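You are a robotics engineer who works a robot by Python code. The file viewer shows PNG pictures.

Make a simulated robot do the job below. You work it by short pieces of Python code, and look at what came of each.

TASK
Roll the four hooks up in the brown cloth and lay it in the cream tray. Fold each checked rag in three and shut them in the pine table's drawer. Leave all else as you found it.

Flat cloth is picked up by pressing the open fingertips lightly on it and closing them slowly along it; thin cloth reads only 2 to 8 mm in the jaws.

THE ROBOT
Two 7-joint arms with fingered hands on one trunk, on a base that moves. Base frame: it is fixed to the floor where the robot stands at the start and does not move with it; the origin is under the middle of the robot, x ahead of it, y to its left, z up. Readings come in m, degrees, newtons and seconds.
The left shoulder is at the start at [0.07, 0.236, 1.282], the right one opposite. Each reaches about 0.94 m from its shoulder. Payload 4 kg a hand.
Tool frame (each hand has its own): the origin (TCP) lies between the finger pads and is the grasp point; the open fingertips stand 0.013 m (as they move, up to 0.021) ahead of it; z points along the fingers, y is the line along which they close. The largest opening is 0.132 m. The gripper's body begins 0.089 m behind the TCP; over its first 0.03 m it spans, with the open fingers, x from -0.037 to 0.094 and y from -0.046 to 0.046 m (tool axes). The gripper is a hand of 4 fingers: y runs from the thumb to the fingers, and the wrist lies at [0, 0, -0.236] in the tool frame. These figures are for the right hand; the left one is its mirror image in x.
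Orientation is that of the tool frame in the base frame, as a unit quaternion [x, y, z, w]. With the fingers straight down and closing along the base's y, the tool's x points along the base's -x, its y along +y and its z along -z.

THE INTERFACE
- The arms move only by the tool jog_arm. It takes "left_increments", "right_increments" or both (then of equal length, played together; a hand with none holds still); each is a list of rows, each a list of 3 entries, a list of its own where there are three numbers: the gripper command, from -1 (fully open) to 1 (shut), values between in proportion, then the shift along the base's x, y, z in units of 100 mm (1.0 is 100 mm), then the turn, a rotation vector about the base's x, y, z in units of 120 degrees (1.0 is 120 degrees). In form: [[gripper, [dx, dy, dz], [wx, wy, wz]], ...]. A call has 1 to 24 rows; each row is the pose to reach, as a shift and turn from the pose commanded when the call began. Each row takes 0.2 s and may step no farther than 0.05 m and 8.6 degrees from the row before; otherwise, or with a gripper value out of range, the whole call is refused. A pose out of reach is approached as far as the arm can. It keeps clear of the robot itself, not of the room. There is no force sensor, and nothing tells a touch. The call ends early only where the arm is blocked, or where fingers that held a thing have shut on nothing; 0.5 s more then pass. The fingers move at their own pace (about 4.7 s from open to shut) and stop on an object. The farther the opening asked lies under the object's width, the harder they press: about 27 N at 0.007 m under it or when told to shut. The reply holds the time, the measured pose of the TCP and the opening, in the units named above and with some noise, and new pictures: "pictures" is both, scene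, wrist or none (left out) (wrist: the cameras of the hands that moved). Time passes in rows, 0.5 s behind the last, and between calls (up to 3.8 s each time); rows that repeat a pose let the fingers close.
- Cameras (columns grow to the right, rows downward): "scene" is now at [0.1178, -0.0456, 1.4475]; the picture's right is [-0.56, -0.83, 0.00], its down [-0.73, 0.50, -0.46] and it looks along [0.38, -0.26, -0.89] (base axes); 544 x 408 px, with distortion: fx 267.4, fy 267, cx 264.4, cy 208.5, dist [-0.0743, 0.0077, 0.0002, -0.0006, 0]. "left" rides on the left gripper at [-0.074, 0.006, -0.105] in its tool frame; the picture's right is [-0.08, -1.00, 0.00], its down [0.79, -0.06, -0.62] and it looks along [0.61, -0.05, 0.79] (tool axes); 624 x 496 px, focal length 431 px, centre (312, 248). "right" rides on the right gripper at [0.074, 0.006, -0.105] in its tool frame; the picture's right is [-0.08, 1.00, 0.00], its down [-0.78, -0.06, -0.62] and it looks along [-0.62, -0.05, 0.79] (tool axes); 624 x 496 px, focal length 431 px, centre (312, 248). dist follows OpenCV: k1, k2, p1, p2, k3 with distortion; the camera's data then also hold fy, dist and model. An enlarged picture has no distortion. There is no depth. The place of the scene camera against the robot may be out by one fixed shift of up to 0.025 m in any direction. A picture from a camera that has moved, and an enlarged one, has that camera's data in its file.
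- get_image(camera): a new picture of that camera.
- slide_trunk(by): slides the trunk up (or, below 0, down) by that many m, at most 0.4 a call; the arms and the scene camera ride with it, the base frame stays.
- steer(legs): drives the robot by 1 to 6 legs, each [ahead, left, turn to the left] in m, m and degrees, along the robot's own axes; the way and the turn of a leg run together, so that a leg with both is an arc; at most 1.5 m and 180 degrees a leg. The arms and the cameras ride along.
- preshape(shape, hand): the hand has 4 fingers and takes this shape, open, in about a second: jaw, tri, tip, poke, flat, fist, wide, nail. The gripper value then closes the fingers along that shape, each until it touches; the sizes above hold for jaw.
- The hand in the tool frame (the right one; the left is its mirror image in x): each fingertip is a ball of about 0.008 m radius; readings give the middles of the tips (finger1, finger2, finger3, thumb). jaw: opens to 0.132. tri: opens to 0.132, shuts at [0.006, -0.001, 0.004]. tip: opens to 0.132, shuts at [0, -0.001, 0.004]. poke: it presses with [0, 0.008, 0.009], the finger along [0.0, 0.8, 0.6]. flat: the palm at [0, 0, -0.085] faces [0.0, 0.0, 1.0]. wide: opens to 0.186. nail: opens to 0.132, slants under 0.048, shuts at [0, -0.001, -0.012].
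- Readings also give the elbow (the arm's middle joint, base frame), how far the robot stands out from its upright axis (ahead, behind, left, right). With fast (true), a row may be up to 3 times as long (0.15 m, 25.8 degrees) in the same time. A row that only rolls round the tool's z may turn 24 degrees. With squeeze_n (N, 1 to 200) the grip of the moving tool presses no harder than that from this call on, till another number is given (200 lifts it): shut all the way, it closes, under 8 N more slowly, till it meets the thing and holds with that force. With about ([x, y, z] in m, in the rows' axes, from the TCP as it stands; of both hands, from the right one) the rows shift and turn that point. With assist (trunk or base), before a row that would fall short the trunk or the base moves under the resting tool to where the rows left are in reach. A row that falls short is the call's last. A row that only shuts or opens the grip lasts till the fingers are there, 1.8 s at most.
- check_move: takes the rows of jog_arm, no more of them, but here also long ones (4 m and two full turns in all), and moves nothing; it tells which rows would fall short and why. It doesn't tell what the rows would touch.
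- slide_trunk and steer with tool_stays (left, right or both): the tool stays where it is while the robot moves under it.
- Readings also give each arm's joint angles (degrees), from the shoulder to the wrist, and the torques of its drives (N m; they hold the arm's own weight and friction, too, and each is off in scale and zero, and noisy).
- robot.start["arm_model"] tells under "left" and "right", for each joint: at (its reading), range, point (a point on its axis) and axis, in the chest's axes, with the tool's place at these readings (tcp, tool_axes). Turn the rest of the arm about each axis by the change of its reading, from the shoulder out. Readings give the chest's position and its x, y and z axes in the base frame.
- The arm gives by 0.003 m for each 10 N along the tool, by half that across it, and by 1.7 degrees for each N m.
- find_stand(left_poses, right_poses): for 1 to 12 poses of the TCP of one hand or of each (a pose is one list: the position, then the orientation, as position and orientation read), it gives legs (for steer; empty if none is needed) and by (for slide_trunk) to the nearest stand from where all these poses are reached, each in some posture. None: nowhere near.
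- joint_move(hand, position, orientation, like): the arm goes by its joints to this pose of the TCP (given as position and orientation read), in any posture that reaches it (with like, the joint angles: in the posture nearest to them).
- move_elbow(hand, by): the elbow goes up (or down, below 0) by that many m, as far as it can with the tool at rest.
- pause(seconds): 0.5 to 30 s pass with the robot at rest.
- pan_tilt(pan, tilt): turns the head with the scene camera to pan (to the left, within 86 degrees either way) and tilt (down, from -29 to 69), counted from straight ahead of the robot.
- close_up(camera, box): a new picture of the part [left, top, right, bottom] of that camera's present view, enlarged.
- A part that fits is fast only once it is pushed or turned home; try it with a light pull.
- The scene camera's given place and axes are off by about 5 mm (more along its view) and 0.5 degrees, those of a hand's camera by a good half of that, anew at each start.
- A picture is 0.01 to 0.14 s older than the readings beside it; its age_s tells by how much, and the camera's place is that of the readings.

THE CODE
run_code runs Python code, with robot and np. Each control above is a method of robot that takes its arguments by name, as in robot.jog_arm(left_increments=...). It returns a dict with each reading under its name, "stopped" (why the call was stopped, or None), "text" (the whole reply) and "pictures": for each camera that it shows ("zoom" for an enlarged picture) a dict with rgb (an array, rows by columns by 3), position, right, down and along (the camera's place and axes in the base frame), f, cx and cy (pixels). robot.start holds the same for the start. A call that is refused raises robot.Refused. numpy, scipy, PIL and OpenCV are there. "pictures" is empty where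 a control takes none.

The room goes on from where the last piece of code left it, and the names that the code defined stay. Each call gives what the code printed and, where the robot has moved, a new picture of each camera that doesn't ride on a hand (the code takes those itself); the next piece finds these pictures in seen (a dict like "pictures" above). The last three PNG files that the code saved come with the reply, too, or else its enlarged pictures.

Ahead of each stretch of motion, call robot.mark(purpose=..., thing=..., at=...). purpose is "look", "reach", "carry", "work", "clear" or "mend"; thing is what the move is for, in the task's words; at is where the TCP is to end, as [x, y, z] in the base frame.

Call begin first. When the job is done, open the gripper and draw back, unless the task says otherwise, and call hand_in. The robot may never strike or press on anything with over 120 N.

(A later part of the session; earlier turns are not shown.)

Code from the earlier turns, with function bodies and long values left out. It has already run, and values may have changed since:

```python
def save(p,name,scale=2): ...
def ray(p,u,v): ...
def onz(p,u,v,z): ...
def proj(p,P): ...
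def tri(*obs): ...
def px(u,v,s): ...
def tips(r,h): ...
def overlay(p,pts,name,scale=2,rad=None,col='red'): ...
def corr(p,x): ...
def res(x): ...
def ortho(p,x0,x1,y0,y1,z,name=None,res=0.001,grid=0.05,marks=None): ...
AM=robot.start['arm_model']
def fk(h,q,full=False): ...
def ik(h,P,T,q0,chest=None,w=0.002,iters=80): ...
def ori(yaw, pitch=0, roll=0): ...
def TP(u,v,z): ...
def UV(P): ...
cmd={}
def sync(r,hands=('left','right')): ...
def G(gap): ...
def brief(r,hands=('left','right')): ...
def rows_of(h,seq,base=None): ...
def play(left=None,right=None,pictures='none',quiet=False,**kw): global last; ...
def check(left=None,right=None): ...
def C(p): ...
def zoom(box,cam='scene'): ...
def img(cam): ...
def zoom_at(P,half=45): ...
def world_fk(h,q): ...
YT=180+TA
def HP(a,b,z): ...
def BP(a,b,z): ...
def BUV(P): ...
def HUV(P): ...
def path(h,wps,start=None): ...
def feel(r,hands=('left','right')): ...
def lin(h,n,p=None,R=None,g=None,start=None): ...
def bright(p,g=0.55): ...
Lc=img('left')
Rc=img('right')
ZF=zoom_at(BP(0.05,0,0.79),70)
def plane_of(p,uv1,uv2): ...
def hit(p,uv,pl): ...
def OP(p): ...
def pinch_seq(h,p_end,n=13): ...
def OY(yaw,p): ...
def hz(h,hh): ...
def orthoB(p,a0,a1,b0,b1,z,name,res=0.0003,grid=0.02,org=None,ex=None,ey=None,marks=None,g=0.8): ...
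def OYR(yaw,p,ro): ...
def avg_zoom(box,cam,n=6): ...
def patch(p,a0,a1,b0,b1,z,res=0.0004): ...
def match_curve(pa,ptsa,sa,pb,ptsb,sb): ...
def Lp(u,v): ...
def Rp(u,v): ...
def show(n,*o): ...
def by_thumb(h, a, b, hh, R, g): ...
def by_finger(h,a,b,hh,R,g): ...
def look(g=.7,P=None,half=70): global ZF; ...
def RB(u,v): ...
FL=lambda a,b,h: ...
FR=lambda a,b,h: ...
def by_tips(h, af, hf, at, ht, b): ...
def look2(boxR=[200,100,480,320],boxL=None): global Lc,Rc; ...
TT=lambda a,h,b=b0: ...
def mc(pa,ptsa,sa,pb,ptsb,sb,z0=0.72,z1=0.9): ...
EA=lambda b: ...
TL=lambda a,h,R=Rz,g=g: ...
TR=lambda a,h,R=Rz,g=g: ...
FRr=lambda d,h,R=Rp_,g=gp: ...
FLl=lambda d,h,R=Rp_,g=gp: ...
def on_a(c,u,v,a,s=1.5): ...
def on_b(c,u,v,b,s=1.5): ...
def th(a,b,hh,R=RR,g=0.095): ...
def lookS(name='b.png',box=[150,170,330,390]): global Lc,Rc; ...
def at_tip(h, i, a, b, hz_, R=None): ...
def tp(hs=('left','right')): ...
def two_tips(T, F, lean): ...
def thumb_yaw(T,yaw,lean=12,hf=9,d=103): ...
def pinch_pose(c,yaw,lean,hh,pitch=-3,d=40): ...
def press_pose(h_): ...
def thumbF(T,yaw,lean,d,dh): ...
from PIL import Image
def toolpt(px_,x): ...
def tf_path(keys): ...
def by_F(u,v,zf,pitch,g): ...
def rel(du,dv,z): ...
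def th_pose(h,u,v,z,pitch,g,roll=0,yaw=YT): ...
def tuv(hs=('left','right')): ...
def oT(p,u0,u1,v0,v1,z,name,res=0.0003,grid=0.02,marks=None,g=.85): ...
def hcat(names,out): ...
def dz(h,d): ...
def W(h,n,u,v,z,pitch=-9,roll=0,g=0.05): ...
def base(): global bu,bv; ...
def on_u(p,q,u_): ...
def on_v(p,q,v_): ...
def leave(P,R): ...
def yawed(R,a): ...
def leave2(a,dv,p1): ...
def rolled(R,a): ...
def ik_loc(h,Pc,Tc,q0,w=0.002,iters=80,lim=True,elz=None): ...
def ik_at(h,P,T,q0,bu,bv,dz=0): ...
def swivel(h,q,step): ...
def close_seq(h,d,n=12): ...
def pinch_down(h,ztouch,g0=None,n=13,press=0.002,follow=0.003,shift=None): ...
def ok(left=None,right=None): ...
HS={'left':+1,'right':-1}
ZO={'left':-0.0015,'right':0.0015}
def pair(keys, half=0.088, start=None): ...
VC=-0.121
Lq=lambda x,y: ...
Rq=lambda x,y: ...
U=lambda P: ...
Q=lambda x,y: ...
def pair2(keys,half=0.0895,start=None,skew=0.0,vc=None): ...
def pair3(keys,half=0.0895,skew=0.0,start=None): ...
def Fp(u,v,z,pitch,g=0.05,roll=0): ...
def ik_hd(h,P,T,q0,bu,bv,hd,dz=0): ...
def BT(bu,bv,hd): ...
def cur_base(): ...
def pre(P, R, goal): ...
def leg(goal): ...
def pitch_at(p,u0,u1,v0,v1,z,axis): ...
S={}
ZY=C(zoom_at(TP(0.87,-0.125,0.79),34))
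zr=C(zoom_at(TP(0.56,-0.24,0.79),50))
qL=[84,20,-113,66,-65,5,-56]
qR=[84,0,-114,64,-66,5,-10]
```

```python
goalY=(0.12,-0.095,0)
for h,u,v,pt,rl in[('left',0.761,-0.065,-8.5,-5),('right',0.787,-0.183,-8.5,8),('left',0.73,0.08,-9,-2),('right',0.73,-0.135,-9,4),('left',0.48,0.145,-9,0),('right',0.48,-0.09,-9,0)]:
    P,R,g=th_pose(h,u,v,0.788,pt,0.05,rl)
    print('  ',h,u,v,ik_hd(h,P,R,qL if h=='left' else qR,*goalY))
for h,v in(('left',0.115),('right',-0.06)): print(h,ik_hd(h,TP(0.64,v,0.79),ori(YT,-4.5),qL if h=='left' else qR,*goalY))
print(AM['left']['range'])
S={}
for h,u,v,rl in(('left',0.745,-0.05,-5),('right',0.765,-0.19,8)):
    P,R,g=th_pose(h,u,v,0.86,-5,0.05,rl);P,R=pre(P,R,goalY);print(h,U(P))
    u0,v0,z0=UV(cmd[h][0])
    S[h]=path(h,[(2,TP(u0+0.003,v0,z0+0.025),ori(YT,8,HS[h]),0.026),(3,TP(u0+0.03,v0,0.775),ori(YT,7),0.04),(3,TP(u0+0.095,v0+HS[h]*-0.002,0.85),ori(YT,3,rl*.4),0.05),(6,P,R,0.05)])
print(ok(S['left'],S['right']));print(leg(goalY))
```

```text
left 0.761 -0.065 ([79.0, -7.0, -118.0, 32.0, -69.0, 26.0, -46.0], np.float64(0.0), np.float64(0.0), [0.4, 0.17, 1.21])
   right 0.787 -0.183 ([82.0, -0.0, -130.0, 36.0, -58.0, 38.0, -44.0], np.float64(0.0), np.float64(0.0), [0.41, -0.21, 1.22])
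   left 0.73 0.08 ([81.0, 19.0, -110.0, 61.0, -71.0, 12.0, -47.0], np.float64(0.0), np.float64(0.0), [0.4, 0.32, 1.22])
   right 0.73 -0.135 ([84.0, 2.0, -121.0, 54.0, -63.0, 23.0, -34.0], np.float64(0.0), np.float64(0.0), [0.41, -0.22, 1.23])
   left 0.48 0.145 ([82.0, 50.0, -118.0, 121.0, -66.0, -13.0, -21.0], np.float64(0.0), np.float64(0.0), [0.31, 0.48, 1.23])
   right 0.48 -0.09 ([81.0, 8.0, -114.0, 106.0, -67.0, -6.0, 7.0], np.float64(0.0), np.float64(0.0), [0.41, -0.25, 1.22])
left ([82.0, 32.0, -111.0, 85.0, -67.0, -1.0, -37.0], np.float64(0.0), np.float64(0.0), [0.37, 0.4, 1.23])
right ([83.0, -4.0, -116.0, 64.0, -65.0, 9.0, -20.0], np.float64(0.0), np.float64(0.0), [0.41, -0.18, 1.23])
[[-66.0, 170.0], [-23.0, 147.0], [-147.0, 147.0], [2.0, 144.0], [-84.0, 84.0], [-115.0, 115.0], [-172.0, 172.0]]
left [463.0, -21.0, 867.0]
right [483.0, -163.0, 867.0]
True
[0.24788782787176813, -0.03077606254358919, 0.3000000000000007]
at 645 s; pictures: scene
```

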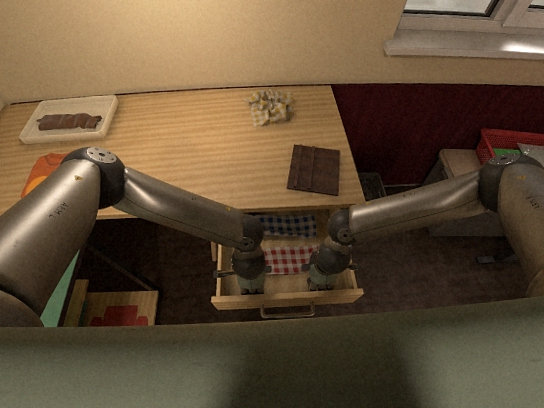

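```python
robot.mark(purpose='reach',thing='yellow checked rag',at=TP(0.71,-0.05,0.867).tolist())
r=play(S['left'],S['right'])
look(.7,TP(0.33,VC,0.66),70)
ZD=ZF;oT(ZF,0.14,0.48,-0.32,0.08,0.659,'b.png',res=0.0004)
```

```text
NOTE ["left joints allow a turn about the tool's z of: [160.0, -210.0]", "right joints allow a turn about the tool's z of: [220.0, -150.0]"]
l uvz [ 0.4625 -0.02    0.8666] err [-0.3  1.1 -0.2] gap 0.0495 q [90, 10, -111, 68, -68, 15, -31]
r uvz [ 0.4826 -0.1608  0.8672] err [-0.2  2.   0.5] gap 0.049 q [87, 16, -105, 64, -71, 13, -41]
at 648 s; pictures: scene, a.png, c.png, b.png
```

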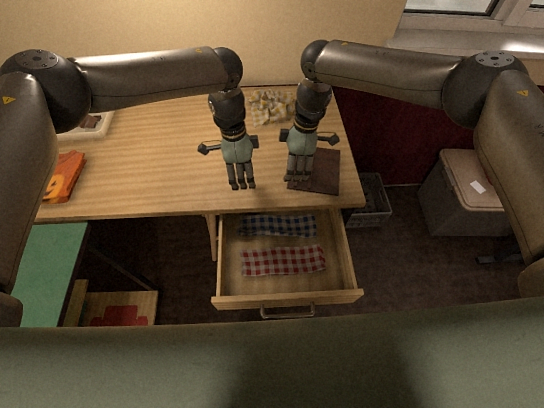

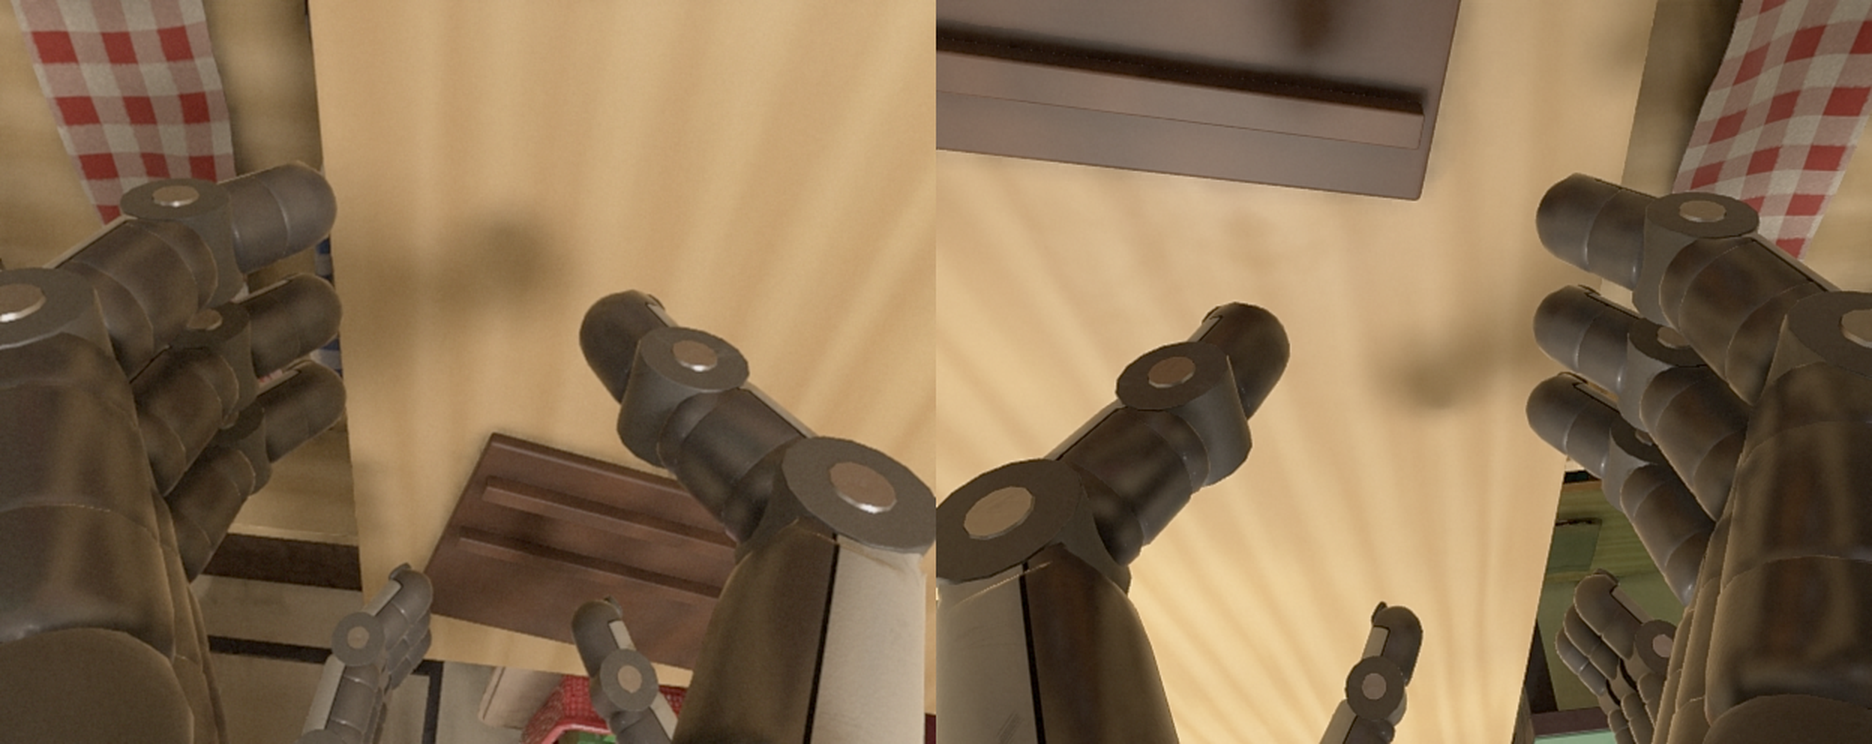

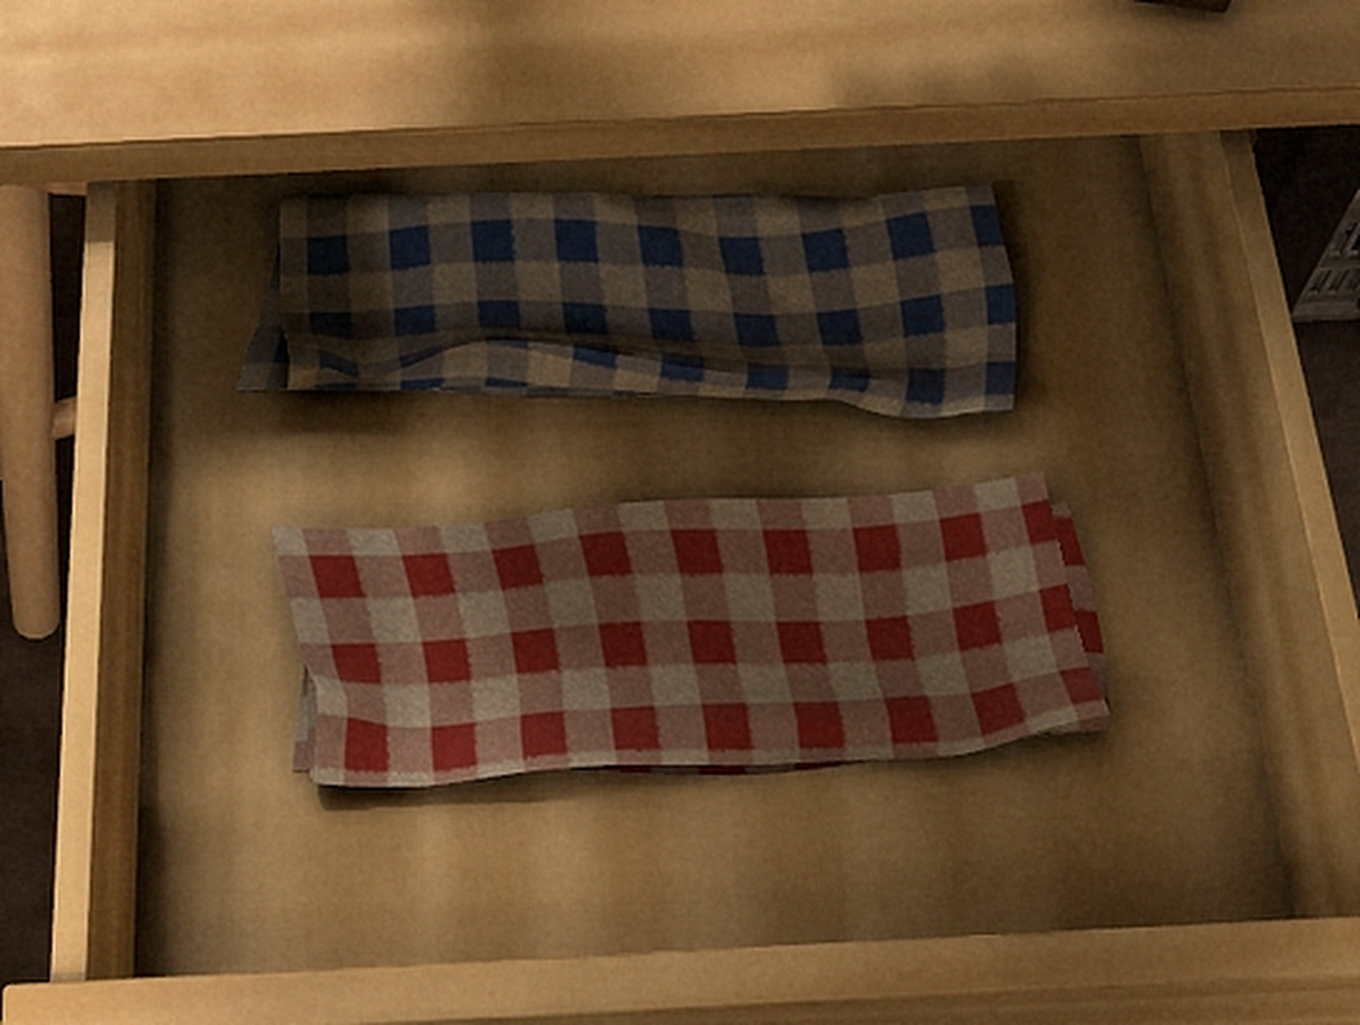

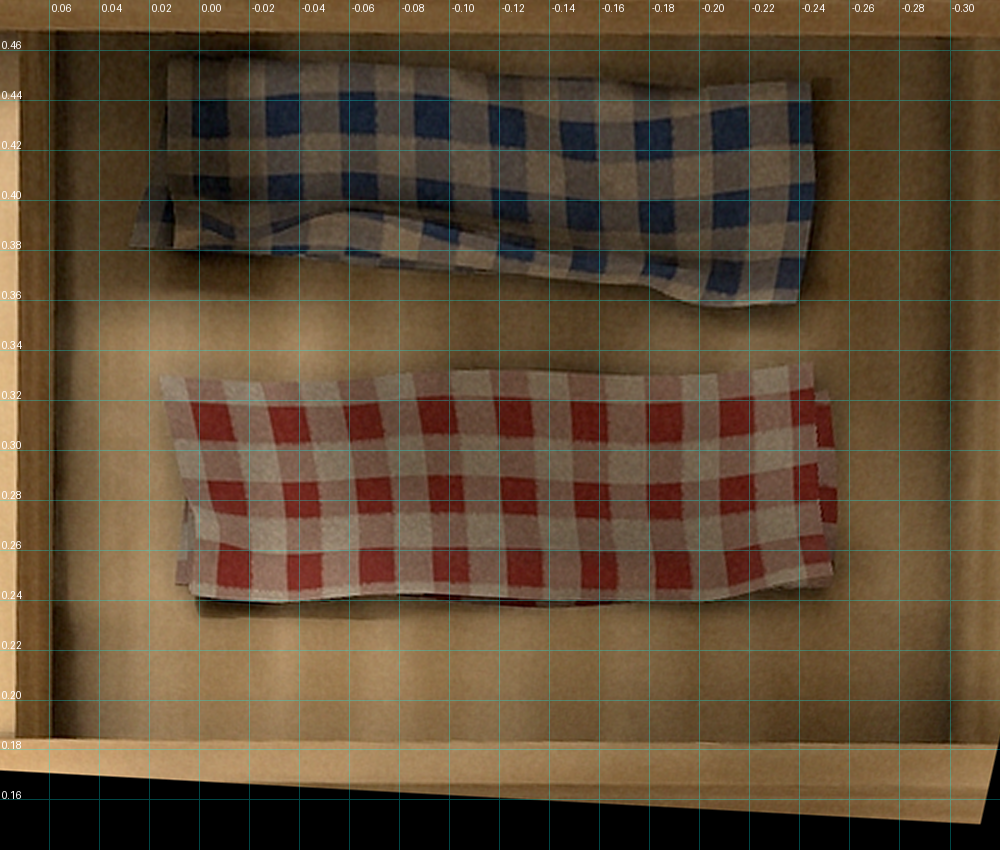

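```python
lg=leg(goalY);lg[2]=0.;lg[1]=-0.0297;lg[0]=0.246
r=robot.steer(legs=[lg]);last=r;sync(r);base();print(r['stopped']);brief(r)
print([l for l in r['text'].split('\n') if l and not l.startswith(('left_','right_'))])
look(.8,TP(0.85,-0.125,0.79),50)
```

```text
base 0.122 -0.093 -5.3
None
l uvz [ 0.7117 -0.0439  0.8656] err [0. 0. 0.] gap 0.0495 q [90, 10, -111, 68, -68, 15, -31]
r uvz [ 0.7334 -0.1843  0.8659] err [0. 0. 0.] gap 0.0493 q [87, 16, -105, 64, -71, 13, -41]
['t: 650.8', 'trunk travel left (down, up): [-0.76, 0.18]', 'robot x, y, heading: [0.1121, -0.1044, -5.3]', 'stands out: [0.69, 0.29, 0.35, 0.38]', 'chest position: [0.1205, -0.1071, 1.281]', 'chest axes: [[0.9956, -0.0939, -0.0054], [0.0939, 0.9956, 0.0002], [0.0054, -0.0008, 1.0]]', 'head pan, tilt: [-3.0, 58.1]']
at 651 s; pictures: scene, a.png, c.png
```

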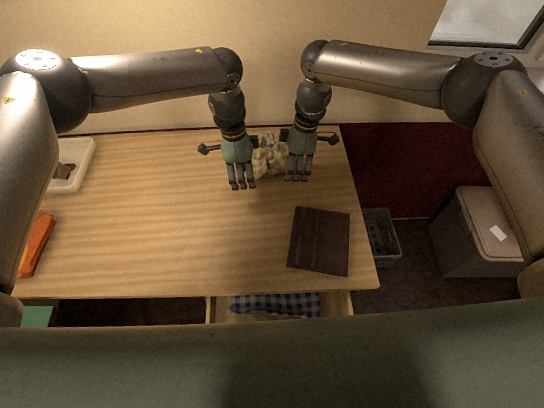

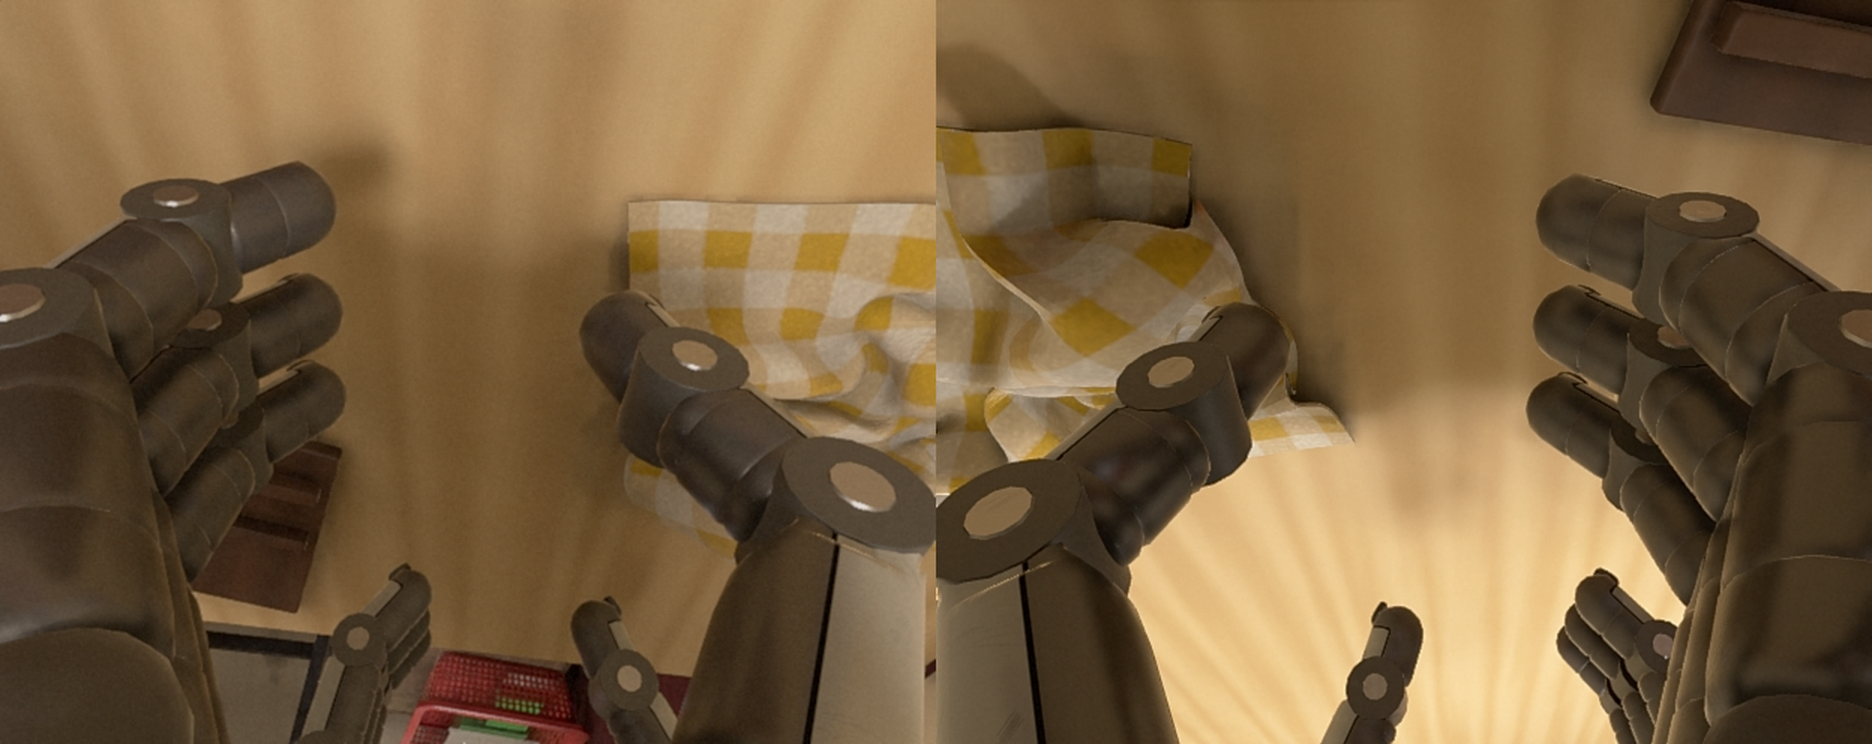

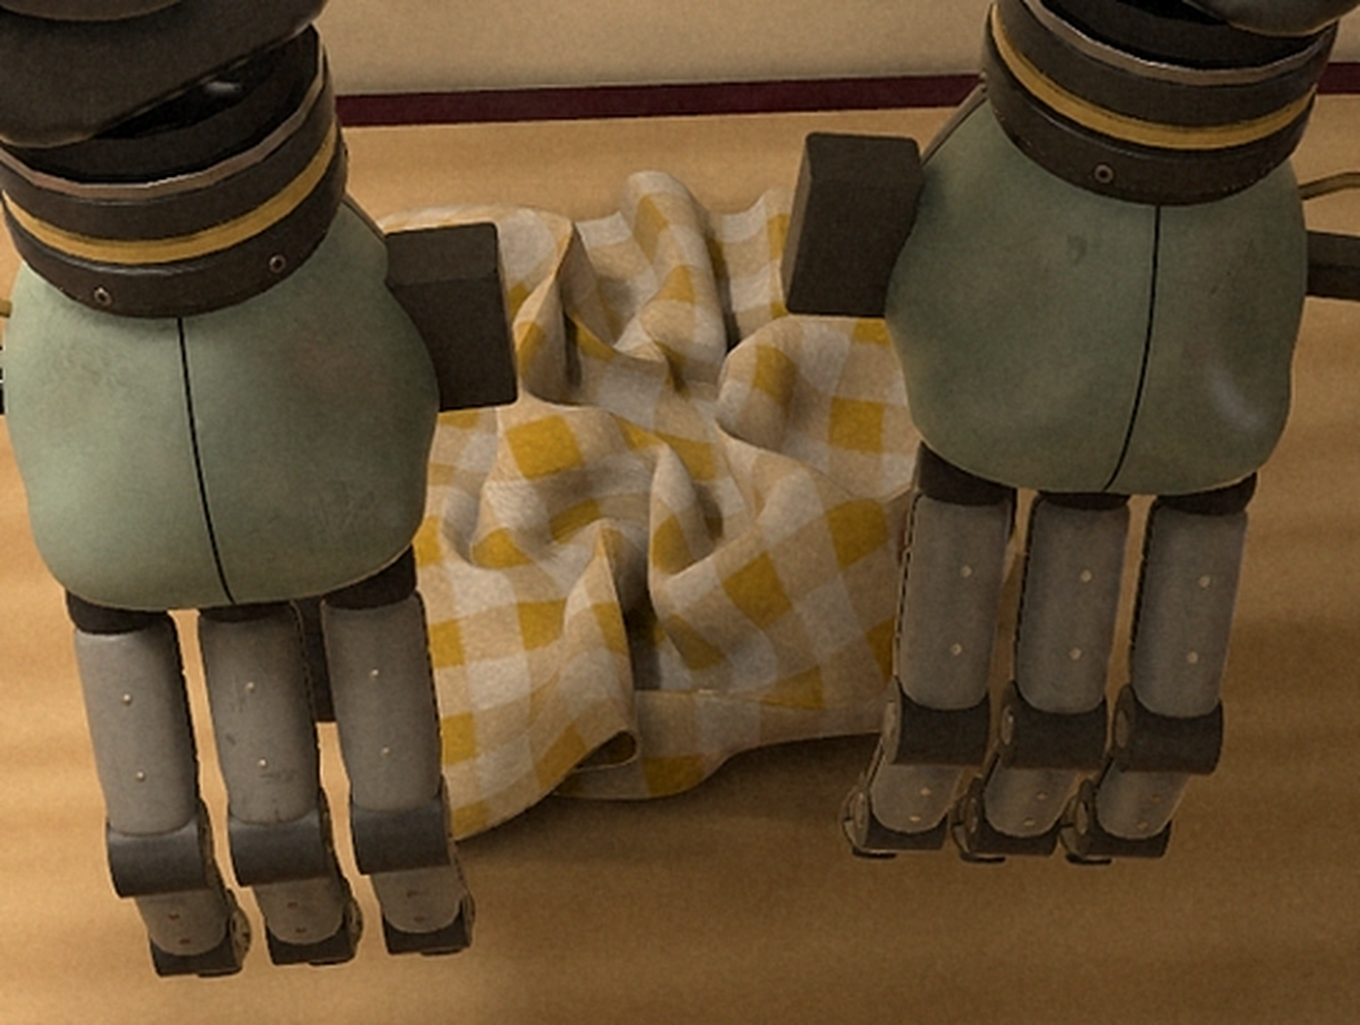

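```python
L0,R0c=Lc,Rc
oT(Lc,0.72,0.85,-0.13,-0.02,0.779,'b1.png',res=0.0002,grid=0.01);oT(Rc,0.72,0.85,-0.22,-0.11,0.784,'b2.png',res=0.0002,grid=0.01);hcat(['b1.png','b2.png'],'b.png')
z1=zoom([40,50,240,210],'right');save(bright(z1,.7),'a.png',2)
print(U(Lc['position']),U(Rc['position']))
```

```text
[715.0, 40.0, 964.0] [737.0, -272.0, 960.0]
at 651 s; pictures: b2.png, b.png, a.png
```

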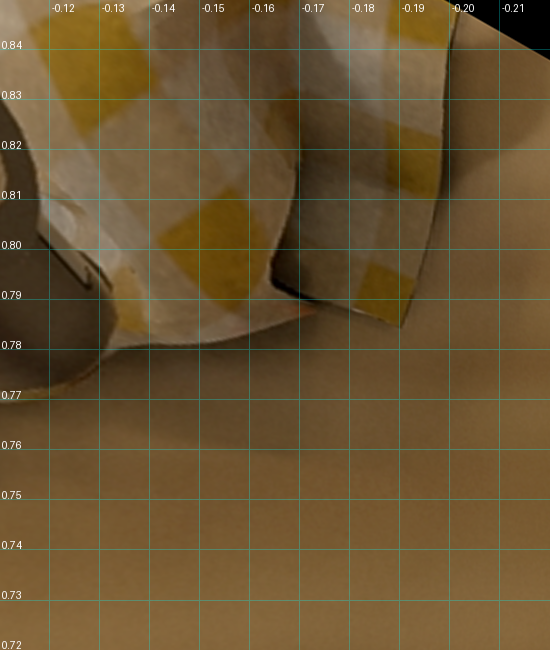

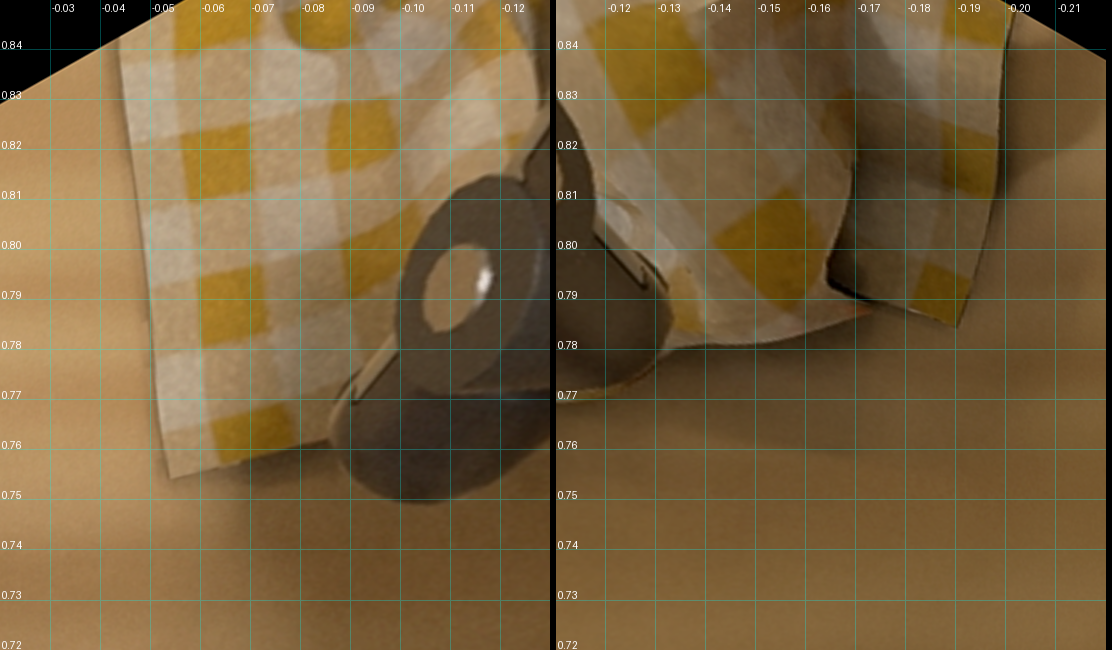

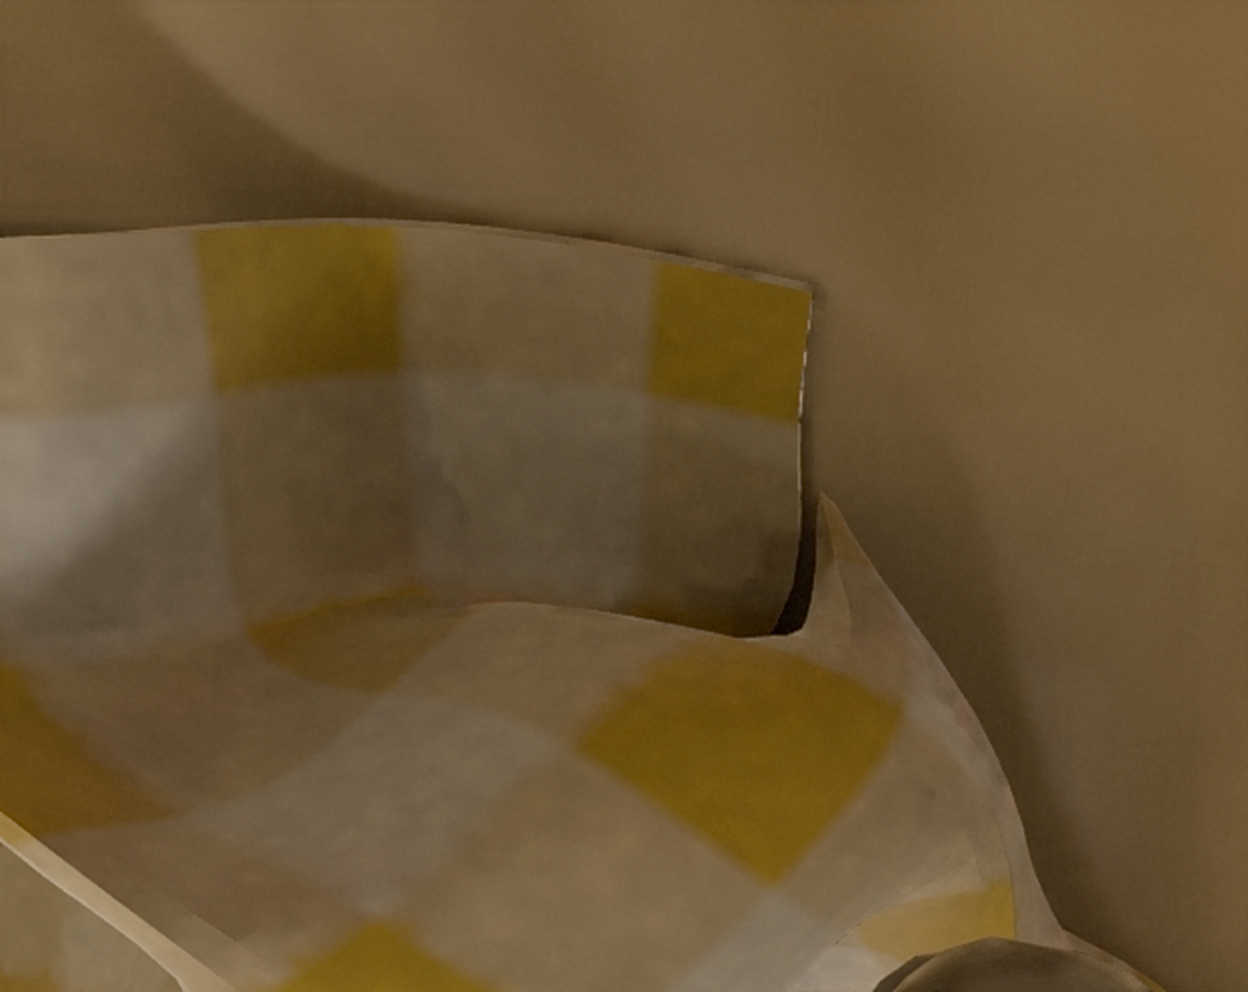

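```python
YL=(0.767,-0.064);YR=(0.7955,-0.1845)
sl=path('left',[W('left',3,YL[0]-0.004,YL[1]+0.002,0.82,-8,-5),W('left',3,*YL,0.795,-8.5,-5)])
sr=path('right',[W('right',3,YR[0]-0.005,YR[1]-0.004,0.822,-8,8),W('right',3,YR[0],YR[1]-0.001,0.80,-8.5,8)])
sl2=lin('left',2,*th_pose('left',*YL,0.785,-8.5,0.05,-5),start=sl[-1]);sr2=lin('right',2,*th_pose('right',*YR,0.790,-8.5,0.05,8),start=sr[-1])
if ok(sl+sl2,sr+sr2):
    robot.mark(purpose='reach',thing='yellow checked rag',at=sl2[-1][0].tolist())
    r=play(sl,sr);tuv()
    look(.75)
    oT(Lc,0.72,0.85,-0.13,-0.02,0.779,'b1.png',res=0.0002,grid=0.01,marks=[TP(*YL,0.779)]);oT(Rc,0.72,0.85,-0.22,-0.11,0.784,'b2.png',res=0.0002,grid=0.01,marks=[TP(*YR,0.784)]);hcat(['b1.png','b2.png'],'b.png');Image.open('a.png').save('c.png')
```

```text
NOTE ["left joints allow a turn about the tool's z of: [150.0, -240.0]", "right joints allow a turn about the tool's z of: [240.0, -150.0]"]
l uvz [ 0.7316 -0.0631  0.8052] err [-1.4  0.2  1.3] gap 0.0495 q [83, -3, -119, 42, -66, 25, -41]
r uvz [ 0.7612 -0.1871  0.8097] err [-1.1 -0.3  1. ] gap 0.0493 q [81, 1, -116, 32, -70, 28, -55]
left [[698.5, -41.2, 19.9], [699.8, -63.1, 22.3], [698.1, -86.3, 23.5], [764.4, -64.1, 15.2]]
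right [[728.6, -209.4, 24.2], [728.0, -186.6, 26.4], [727.7, -163.8, 30.4], [794.1, -186.0, 17.7]]
at 653 s; pictures: scene, b2.png, b.png, c.png
```

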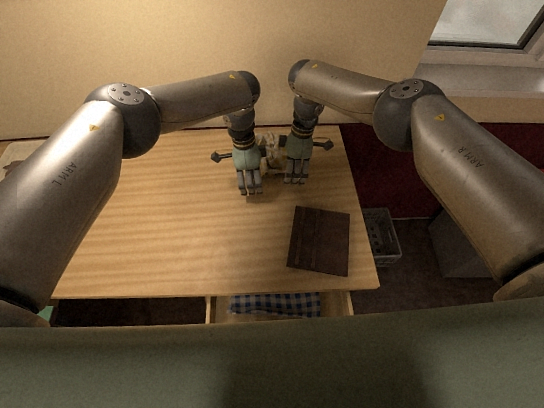

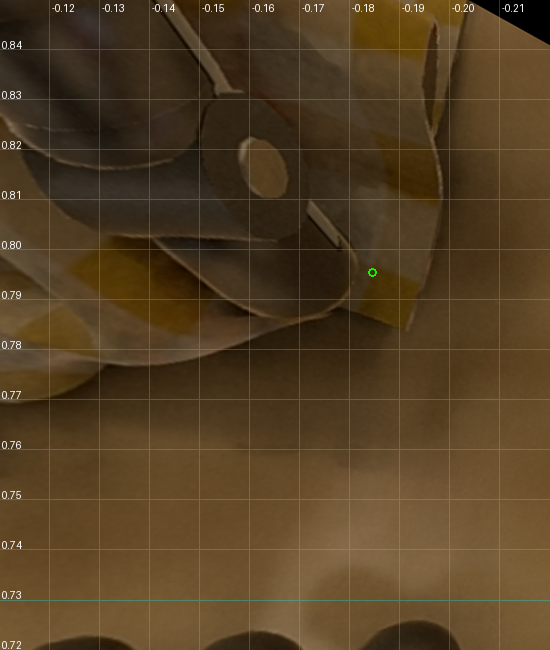

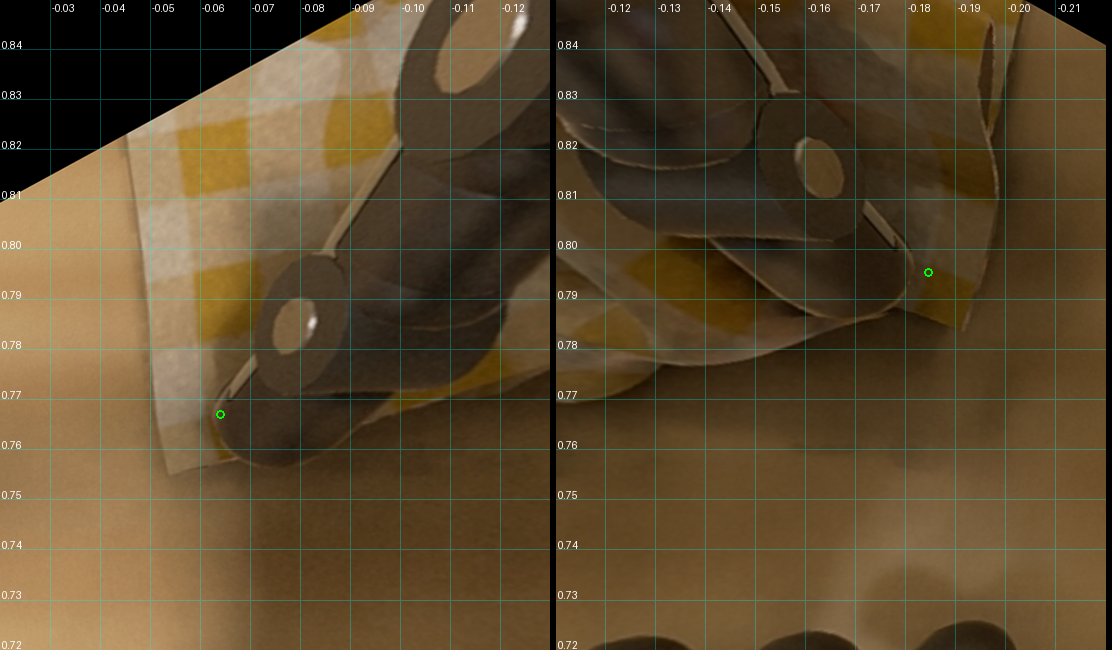

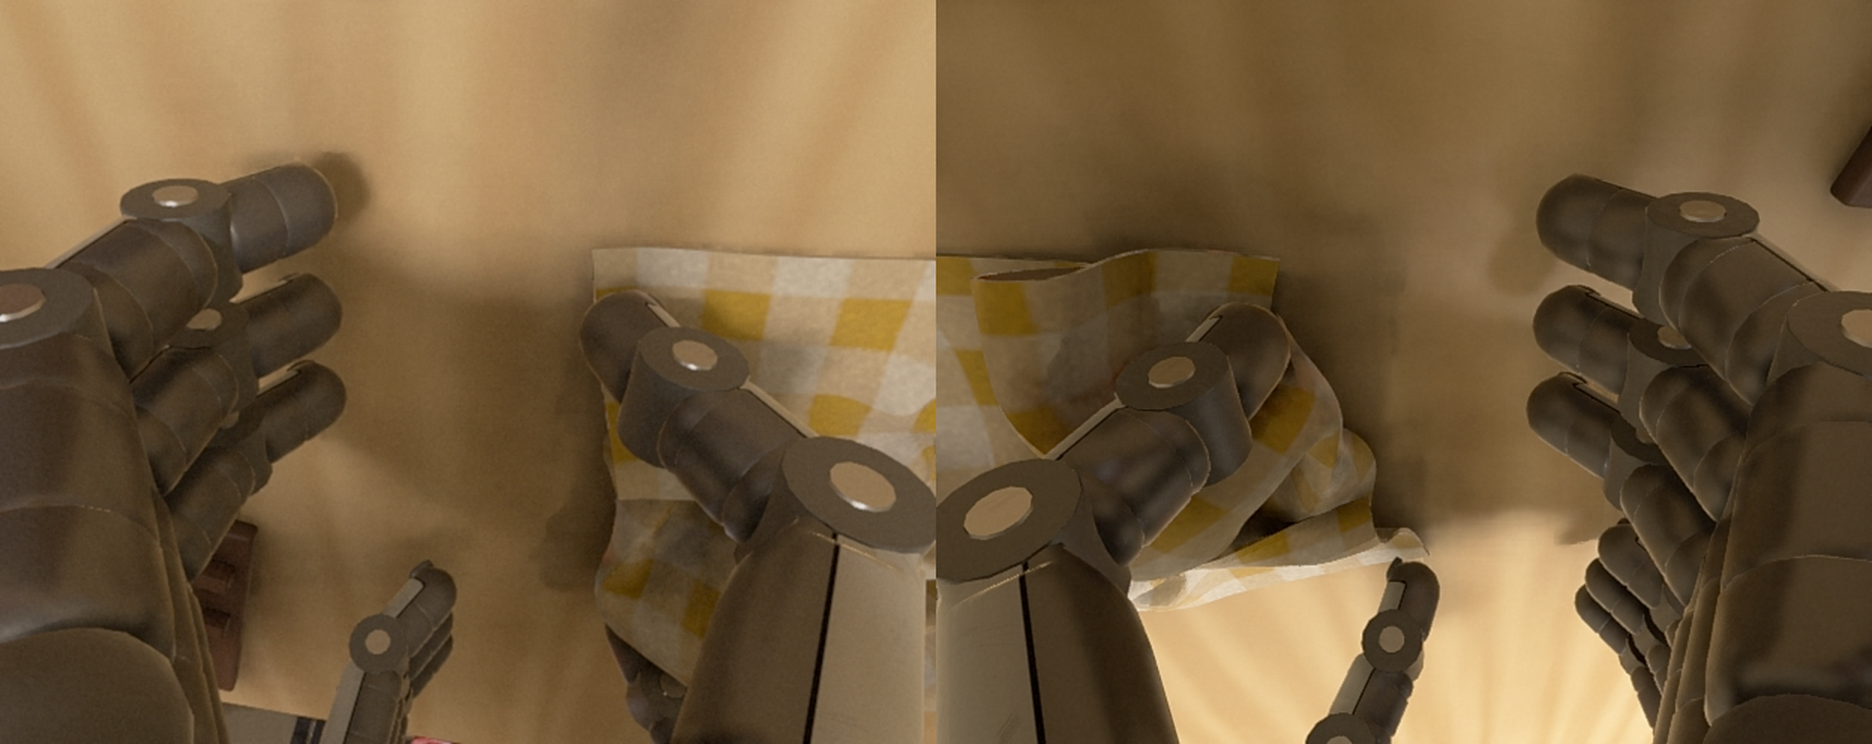

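```python
sl=lin('left',2,*th_pose('left',YL[0]+0.0015,YL[1],0.784,-8.5,0.05,-5));sr=lin('right',2,*th_pose('right',YR[0]+0.0005,YR[1]+0.0005,0.7895,-8.5,0.05,8))
if ok(sl,sr):
    r=play(sl,sr);tuv();feel(r)
    look(.7)
```

```text
NOTE ["left joints allow a turn about the tool's z of: [150.0, -230.0]", "right joints allow a turn about the tool's z of: [230.0, -150.0]"]
l uvz [ 0.7344 -0.0631  0.7965] err [-0.1  0.1  3.6] gap 0.0485 q [82, -5, -120, 38, -65, 26, -42]
r uvz [ 0.7619 -0.1854  0.8004] err [-0.8 -0.1  2.2] gap 0.049 q [80, -1, -119, 28, -68, 30, -55]
left [[701.4, -41.2, 11.0], [702.6, -63.1, 13.5], [700.9, -86.3, 14.7], [766.9, -63.9, 5.2]]
right [[729.4, -207.7, 14.8], [728.7, -184.9, 17.1], [728.4, -162.1, 21.0], [794.9, -184.3, 8.5]]
l tq [19.68, -0.62, 3.74, -1.94, 0.04, 0.07, -0.13] tips [[32.6, 5.0], [31.5, 4.3], [33.1, 5.4], [-33.4, 3.8]]
r tq [25.84, -0.47, 3.02, -2.47, -0.04, 0.01, 0.0] tips [[32.3, 4.2], [32.8, 5.2], [33.2, 4.5], [-33.9, 4.1]]
at 654 s; pictures: scene, a.png
```

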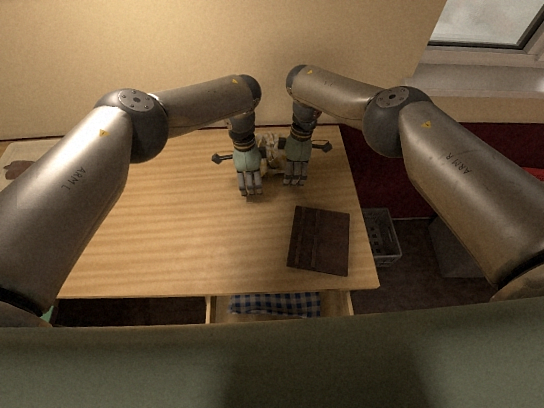

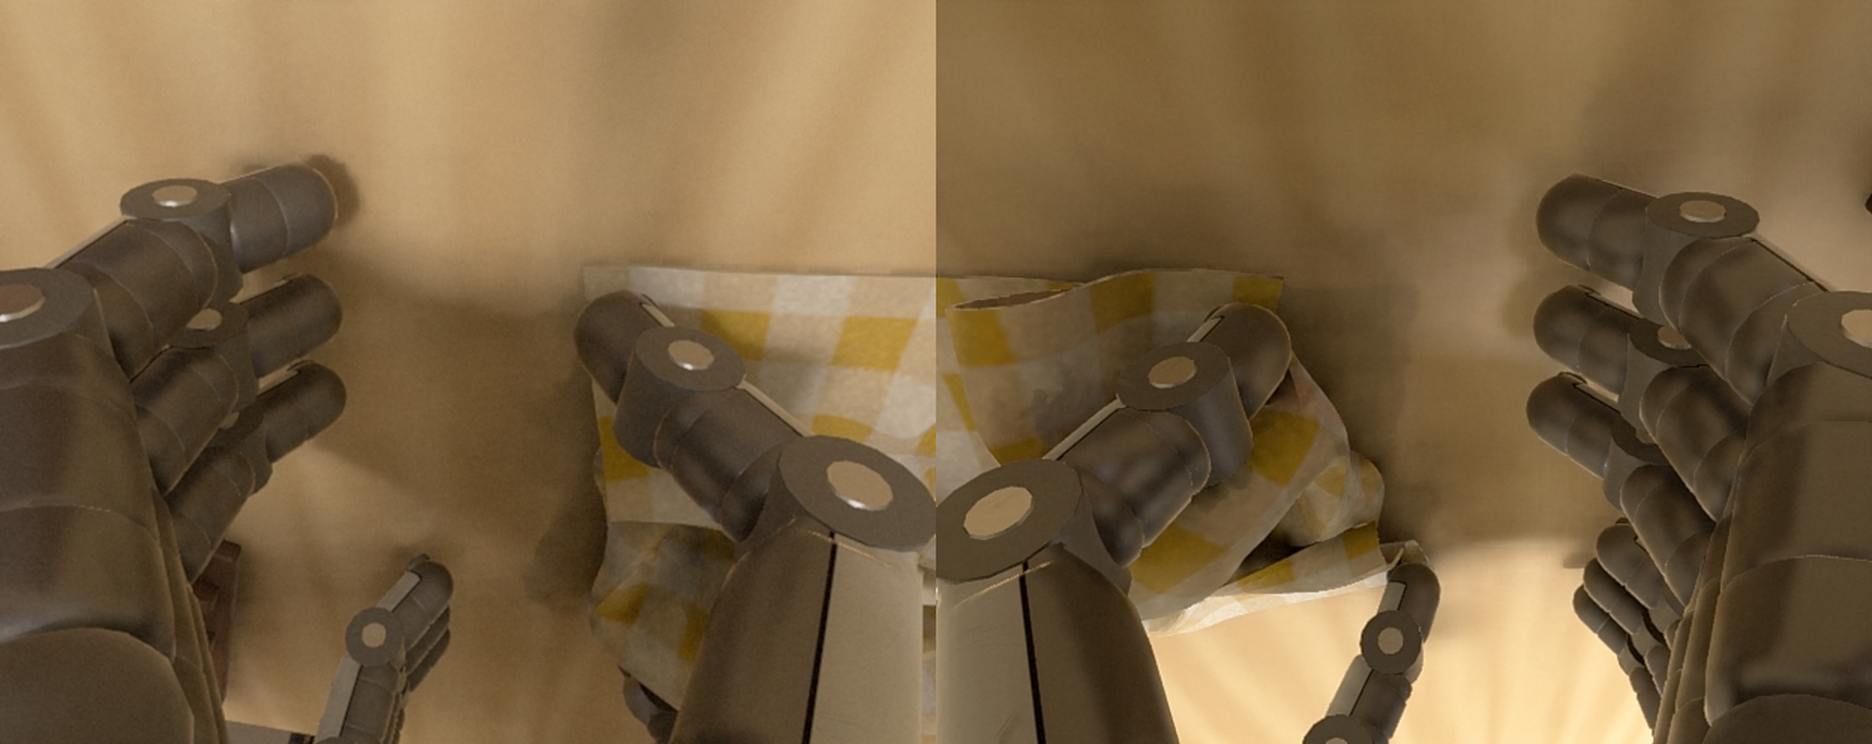

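```python
sl=path('left',[W('left',4,0.752,-0.005,0.7848,-8.5,-4),W('left',5,0.727,0.078,0.7848,-9,-2)])
sr=path('right',[W('right',4,0.782,-0.182,0.7892,-8.5,7),W('right',5,0.748,-0.152,0.7890,-9,5)])
if ok(sl,sr):
    robot.mark(purpose='work',thing='yellow checked rag',at=sl[-1][0].tolist())
    r=play(sl,sr);tuv();feel(r)
    look(.75,TP(0.80,-0.05,0.79),70)
```

```text
NOTE ["left joints allow a turn about the tool's z of: [150.0, -220.0]", "right joints allow a turn about the tool's z of: [230.0, -150.0]"]
l uvz [0.6912 0.0786 0.7971] err [-1.8  0.5  3.1] gap 0.0495 q [85, 21, -116, 68, -66, 13, -41]
r uvz [ 0.7127 -0.1526  0.8015] err [-2.1  0.4  3.4] gap 0.0483 q [80, 6, -108, 52, -71, 13, -43]
left [[658.3, 100.7, 12.8], [659.4, 78.8, 14.3], [657.7, 55.6, 14.4], [725.4, 78.4, 5.2]]
right [[678.7, -174.9, 16.9], [679.5, -152.1, 18.1], [679.2, -129.1, 20.8], [745.7, -151.9, 9.6]]
l tq [19.47, 1.09, 4.96, -0.97, -0.85, -0.06, -0.11] tips [[32.6, 5.0], [31.5, 4.3], [33.1, 5.4], [-35.1, 4.0]]
r tq [22.78, -0.83, 5.54, -0.64, -0.24, 0.47, -0.02] tips [[33.7, 4.5], [32.8, 5.2], [33.2, 4.5], [-33.9, 4.1]]
at 657 s; pictures: scene, a.png, c.png
```

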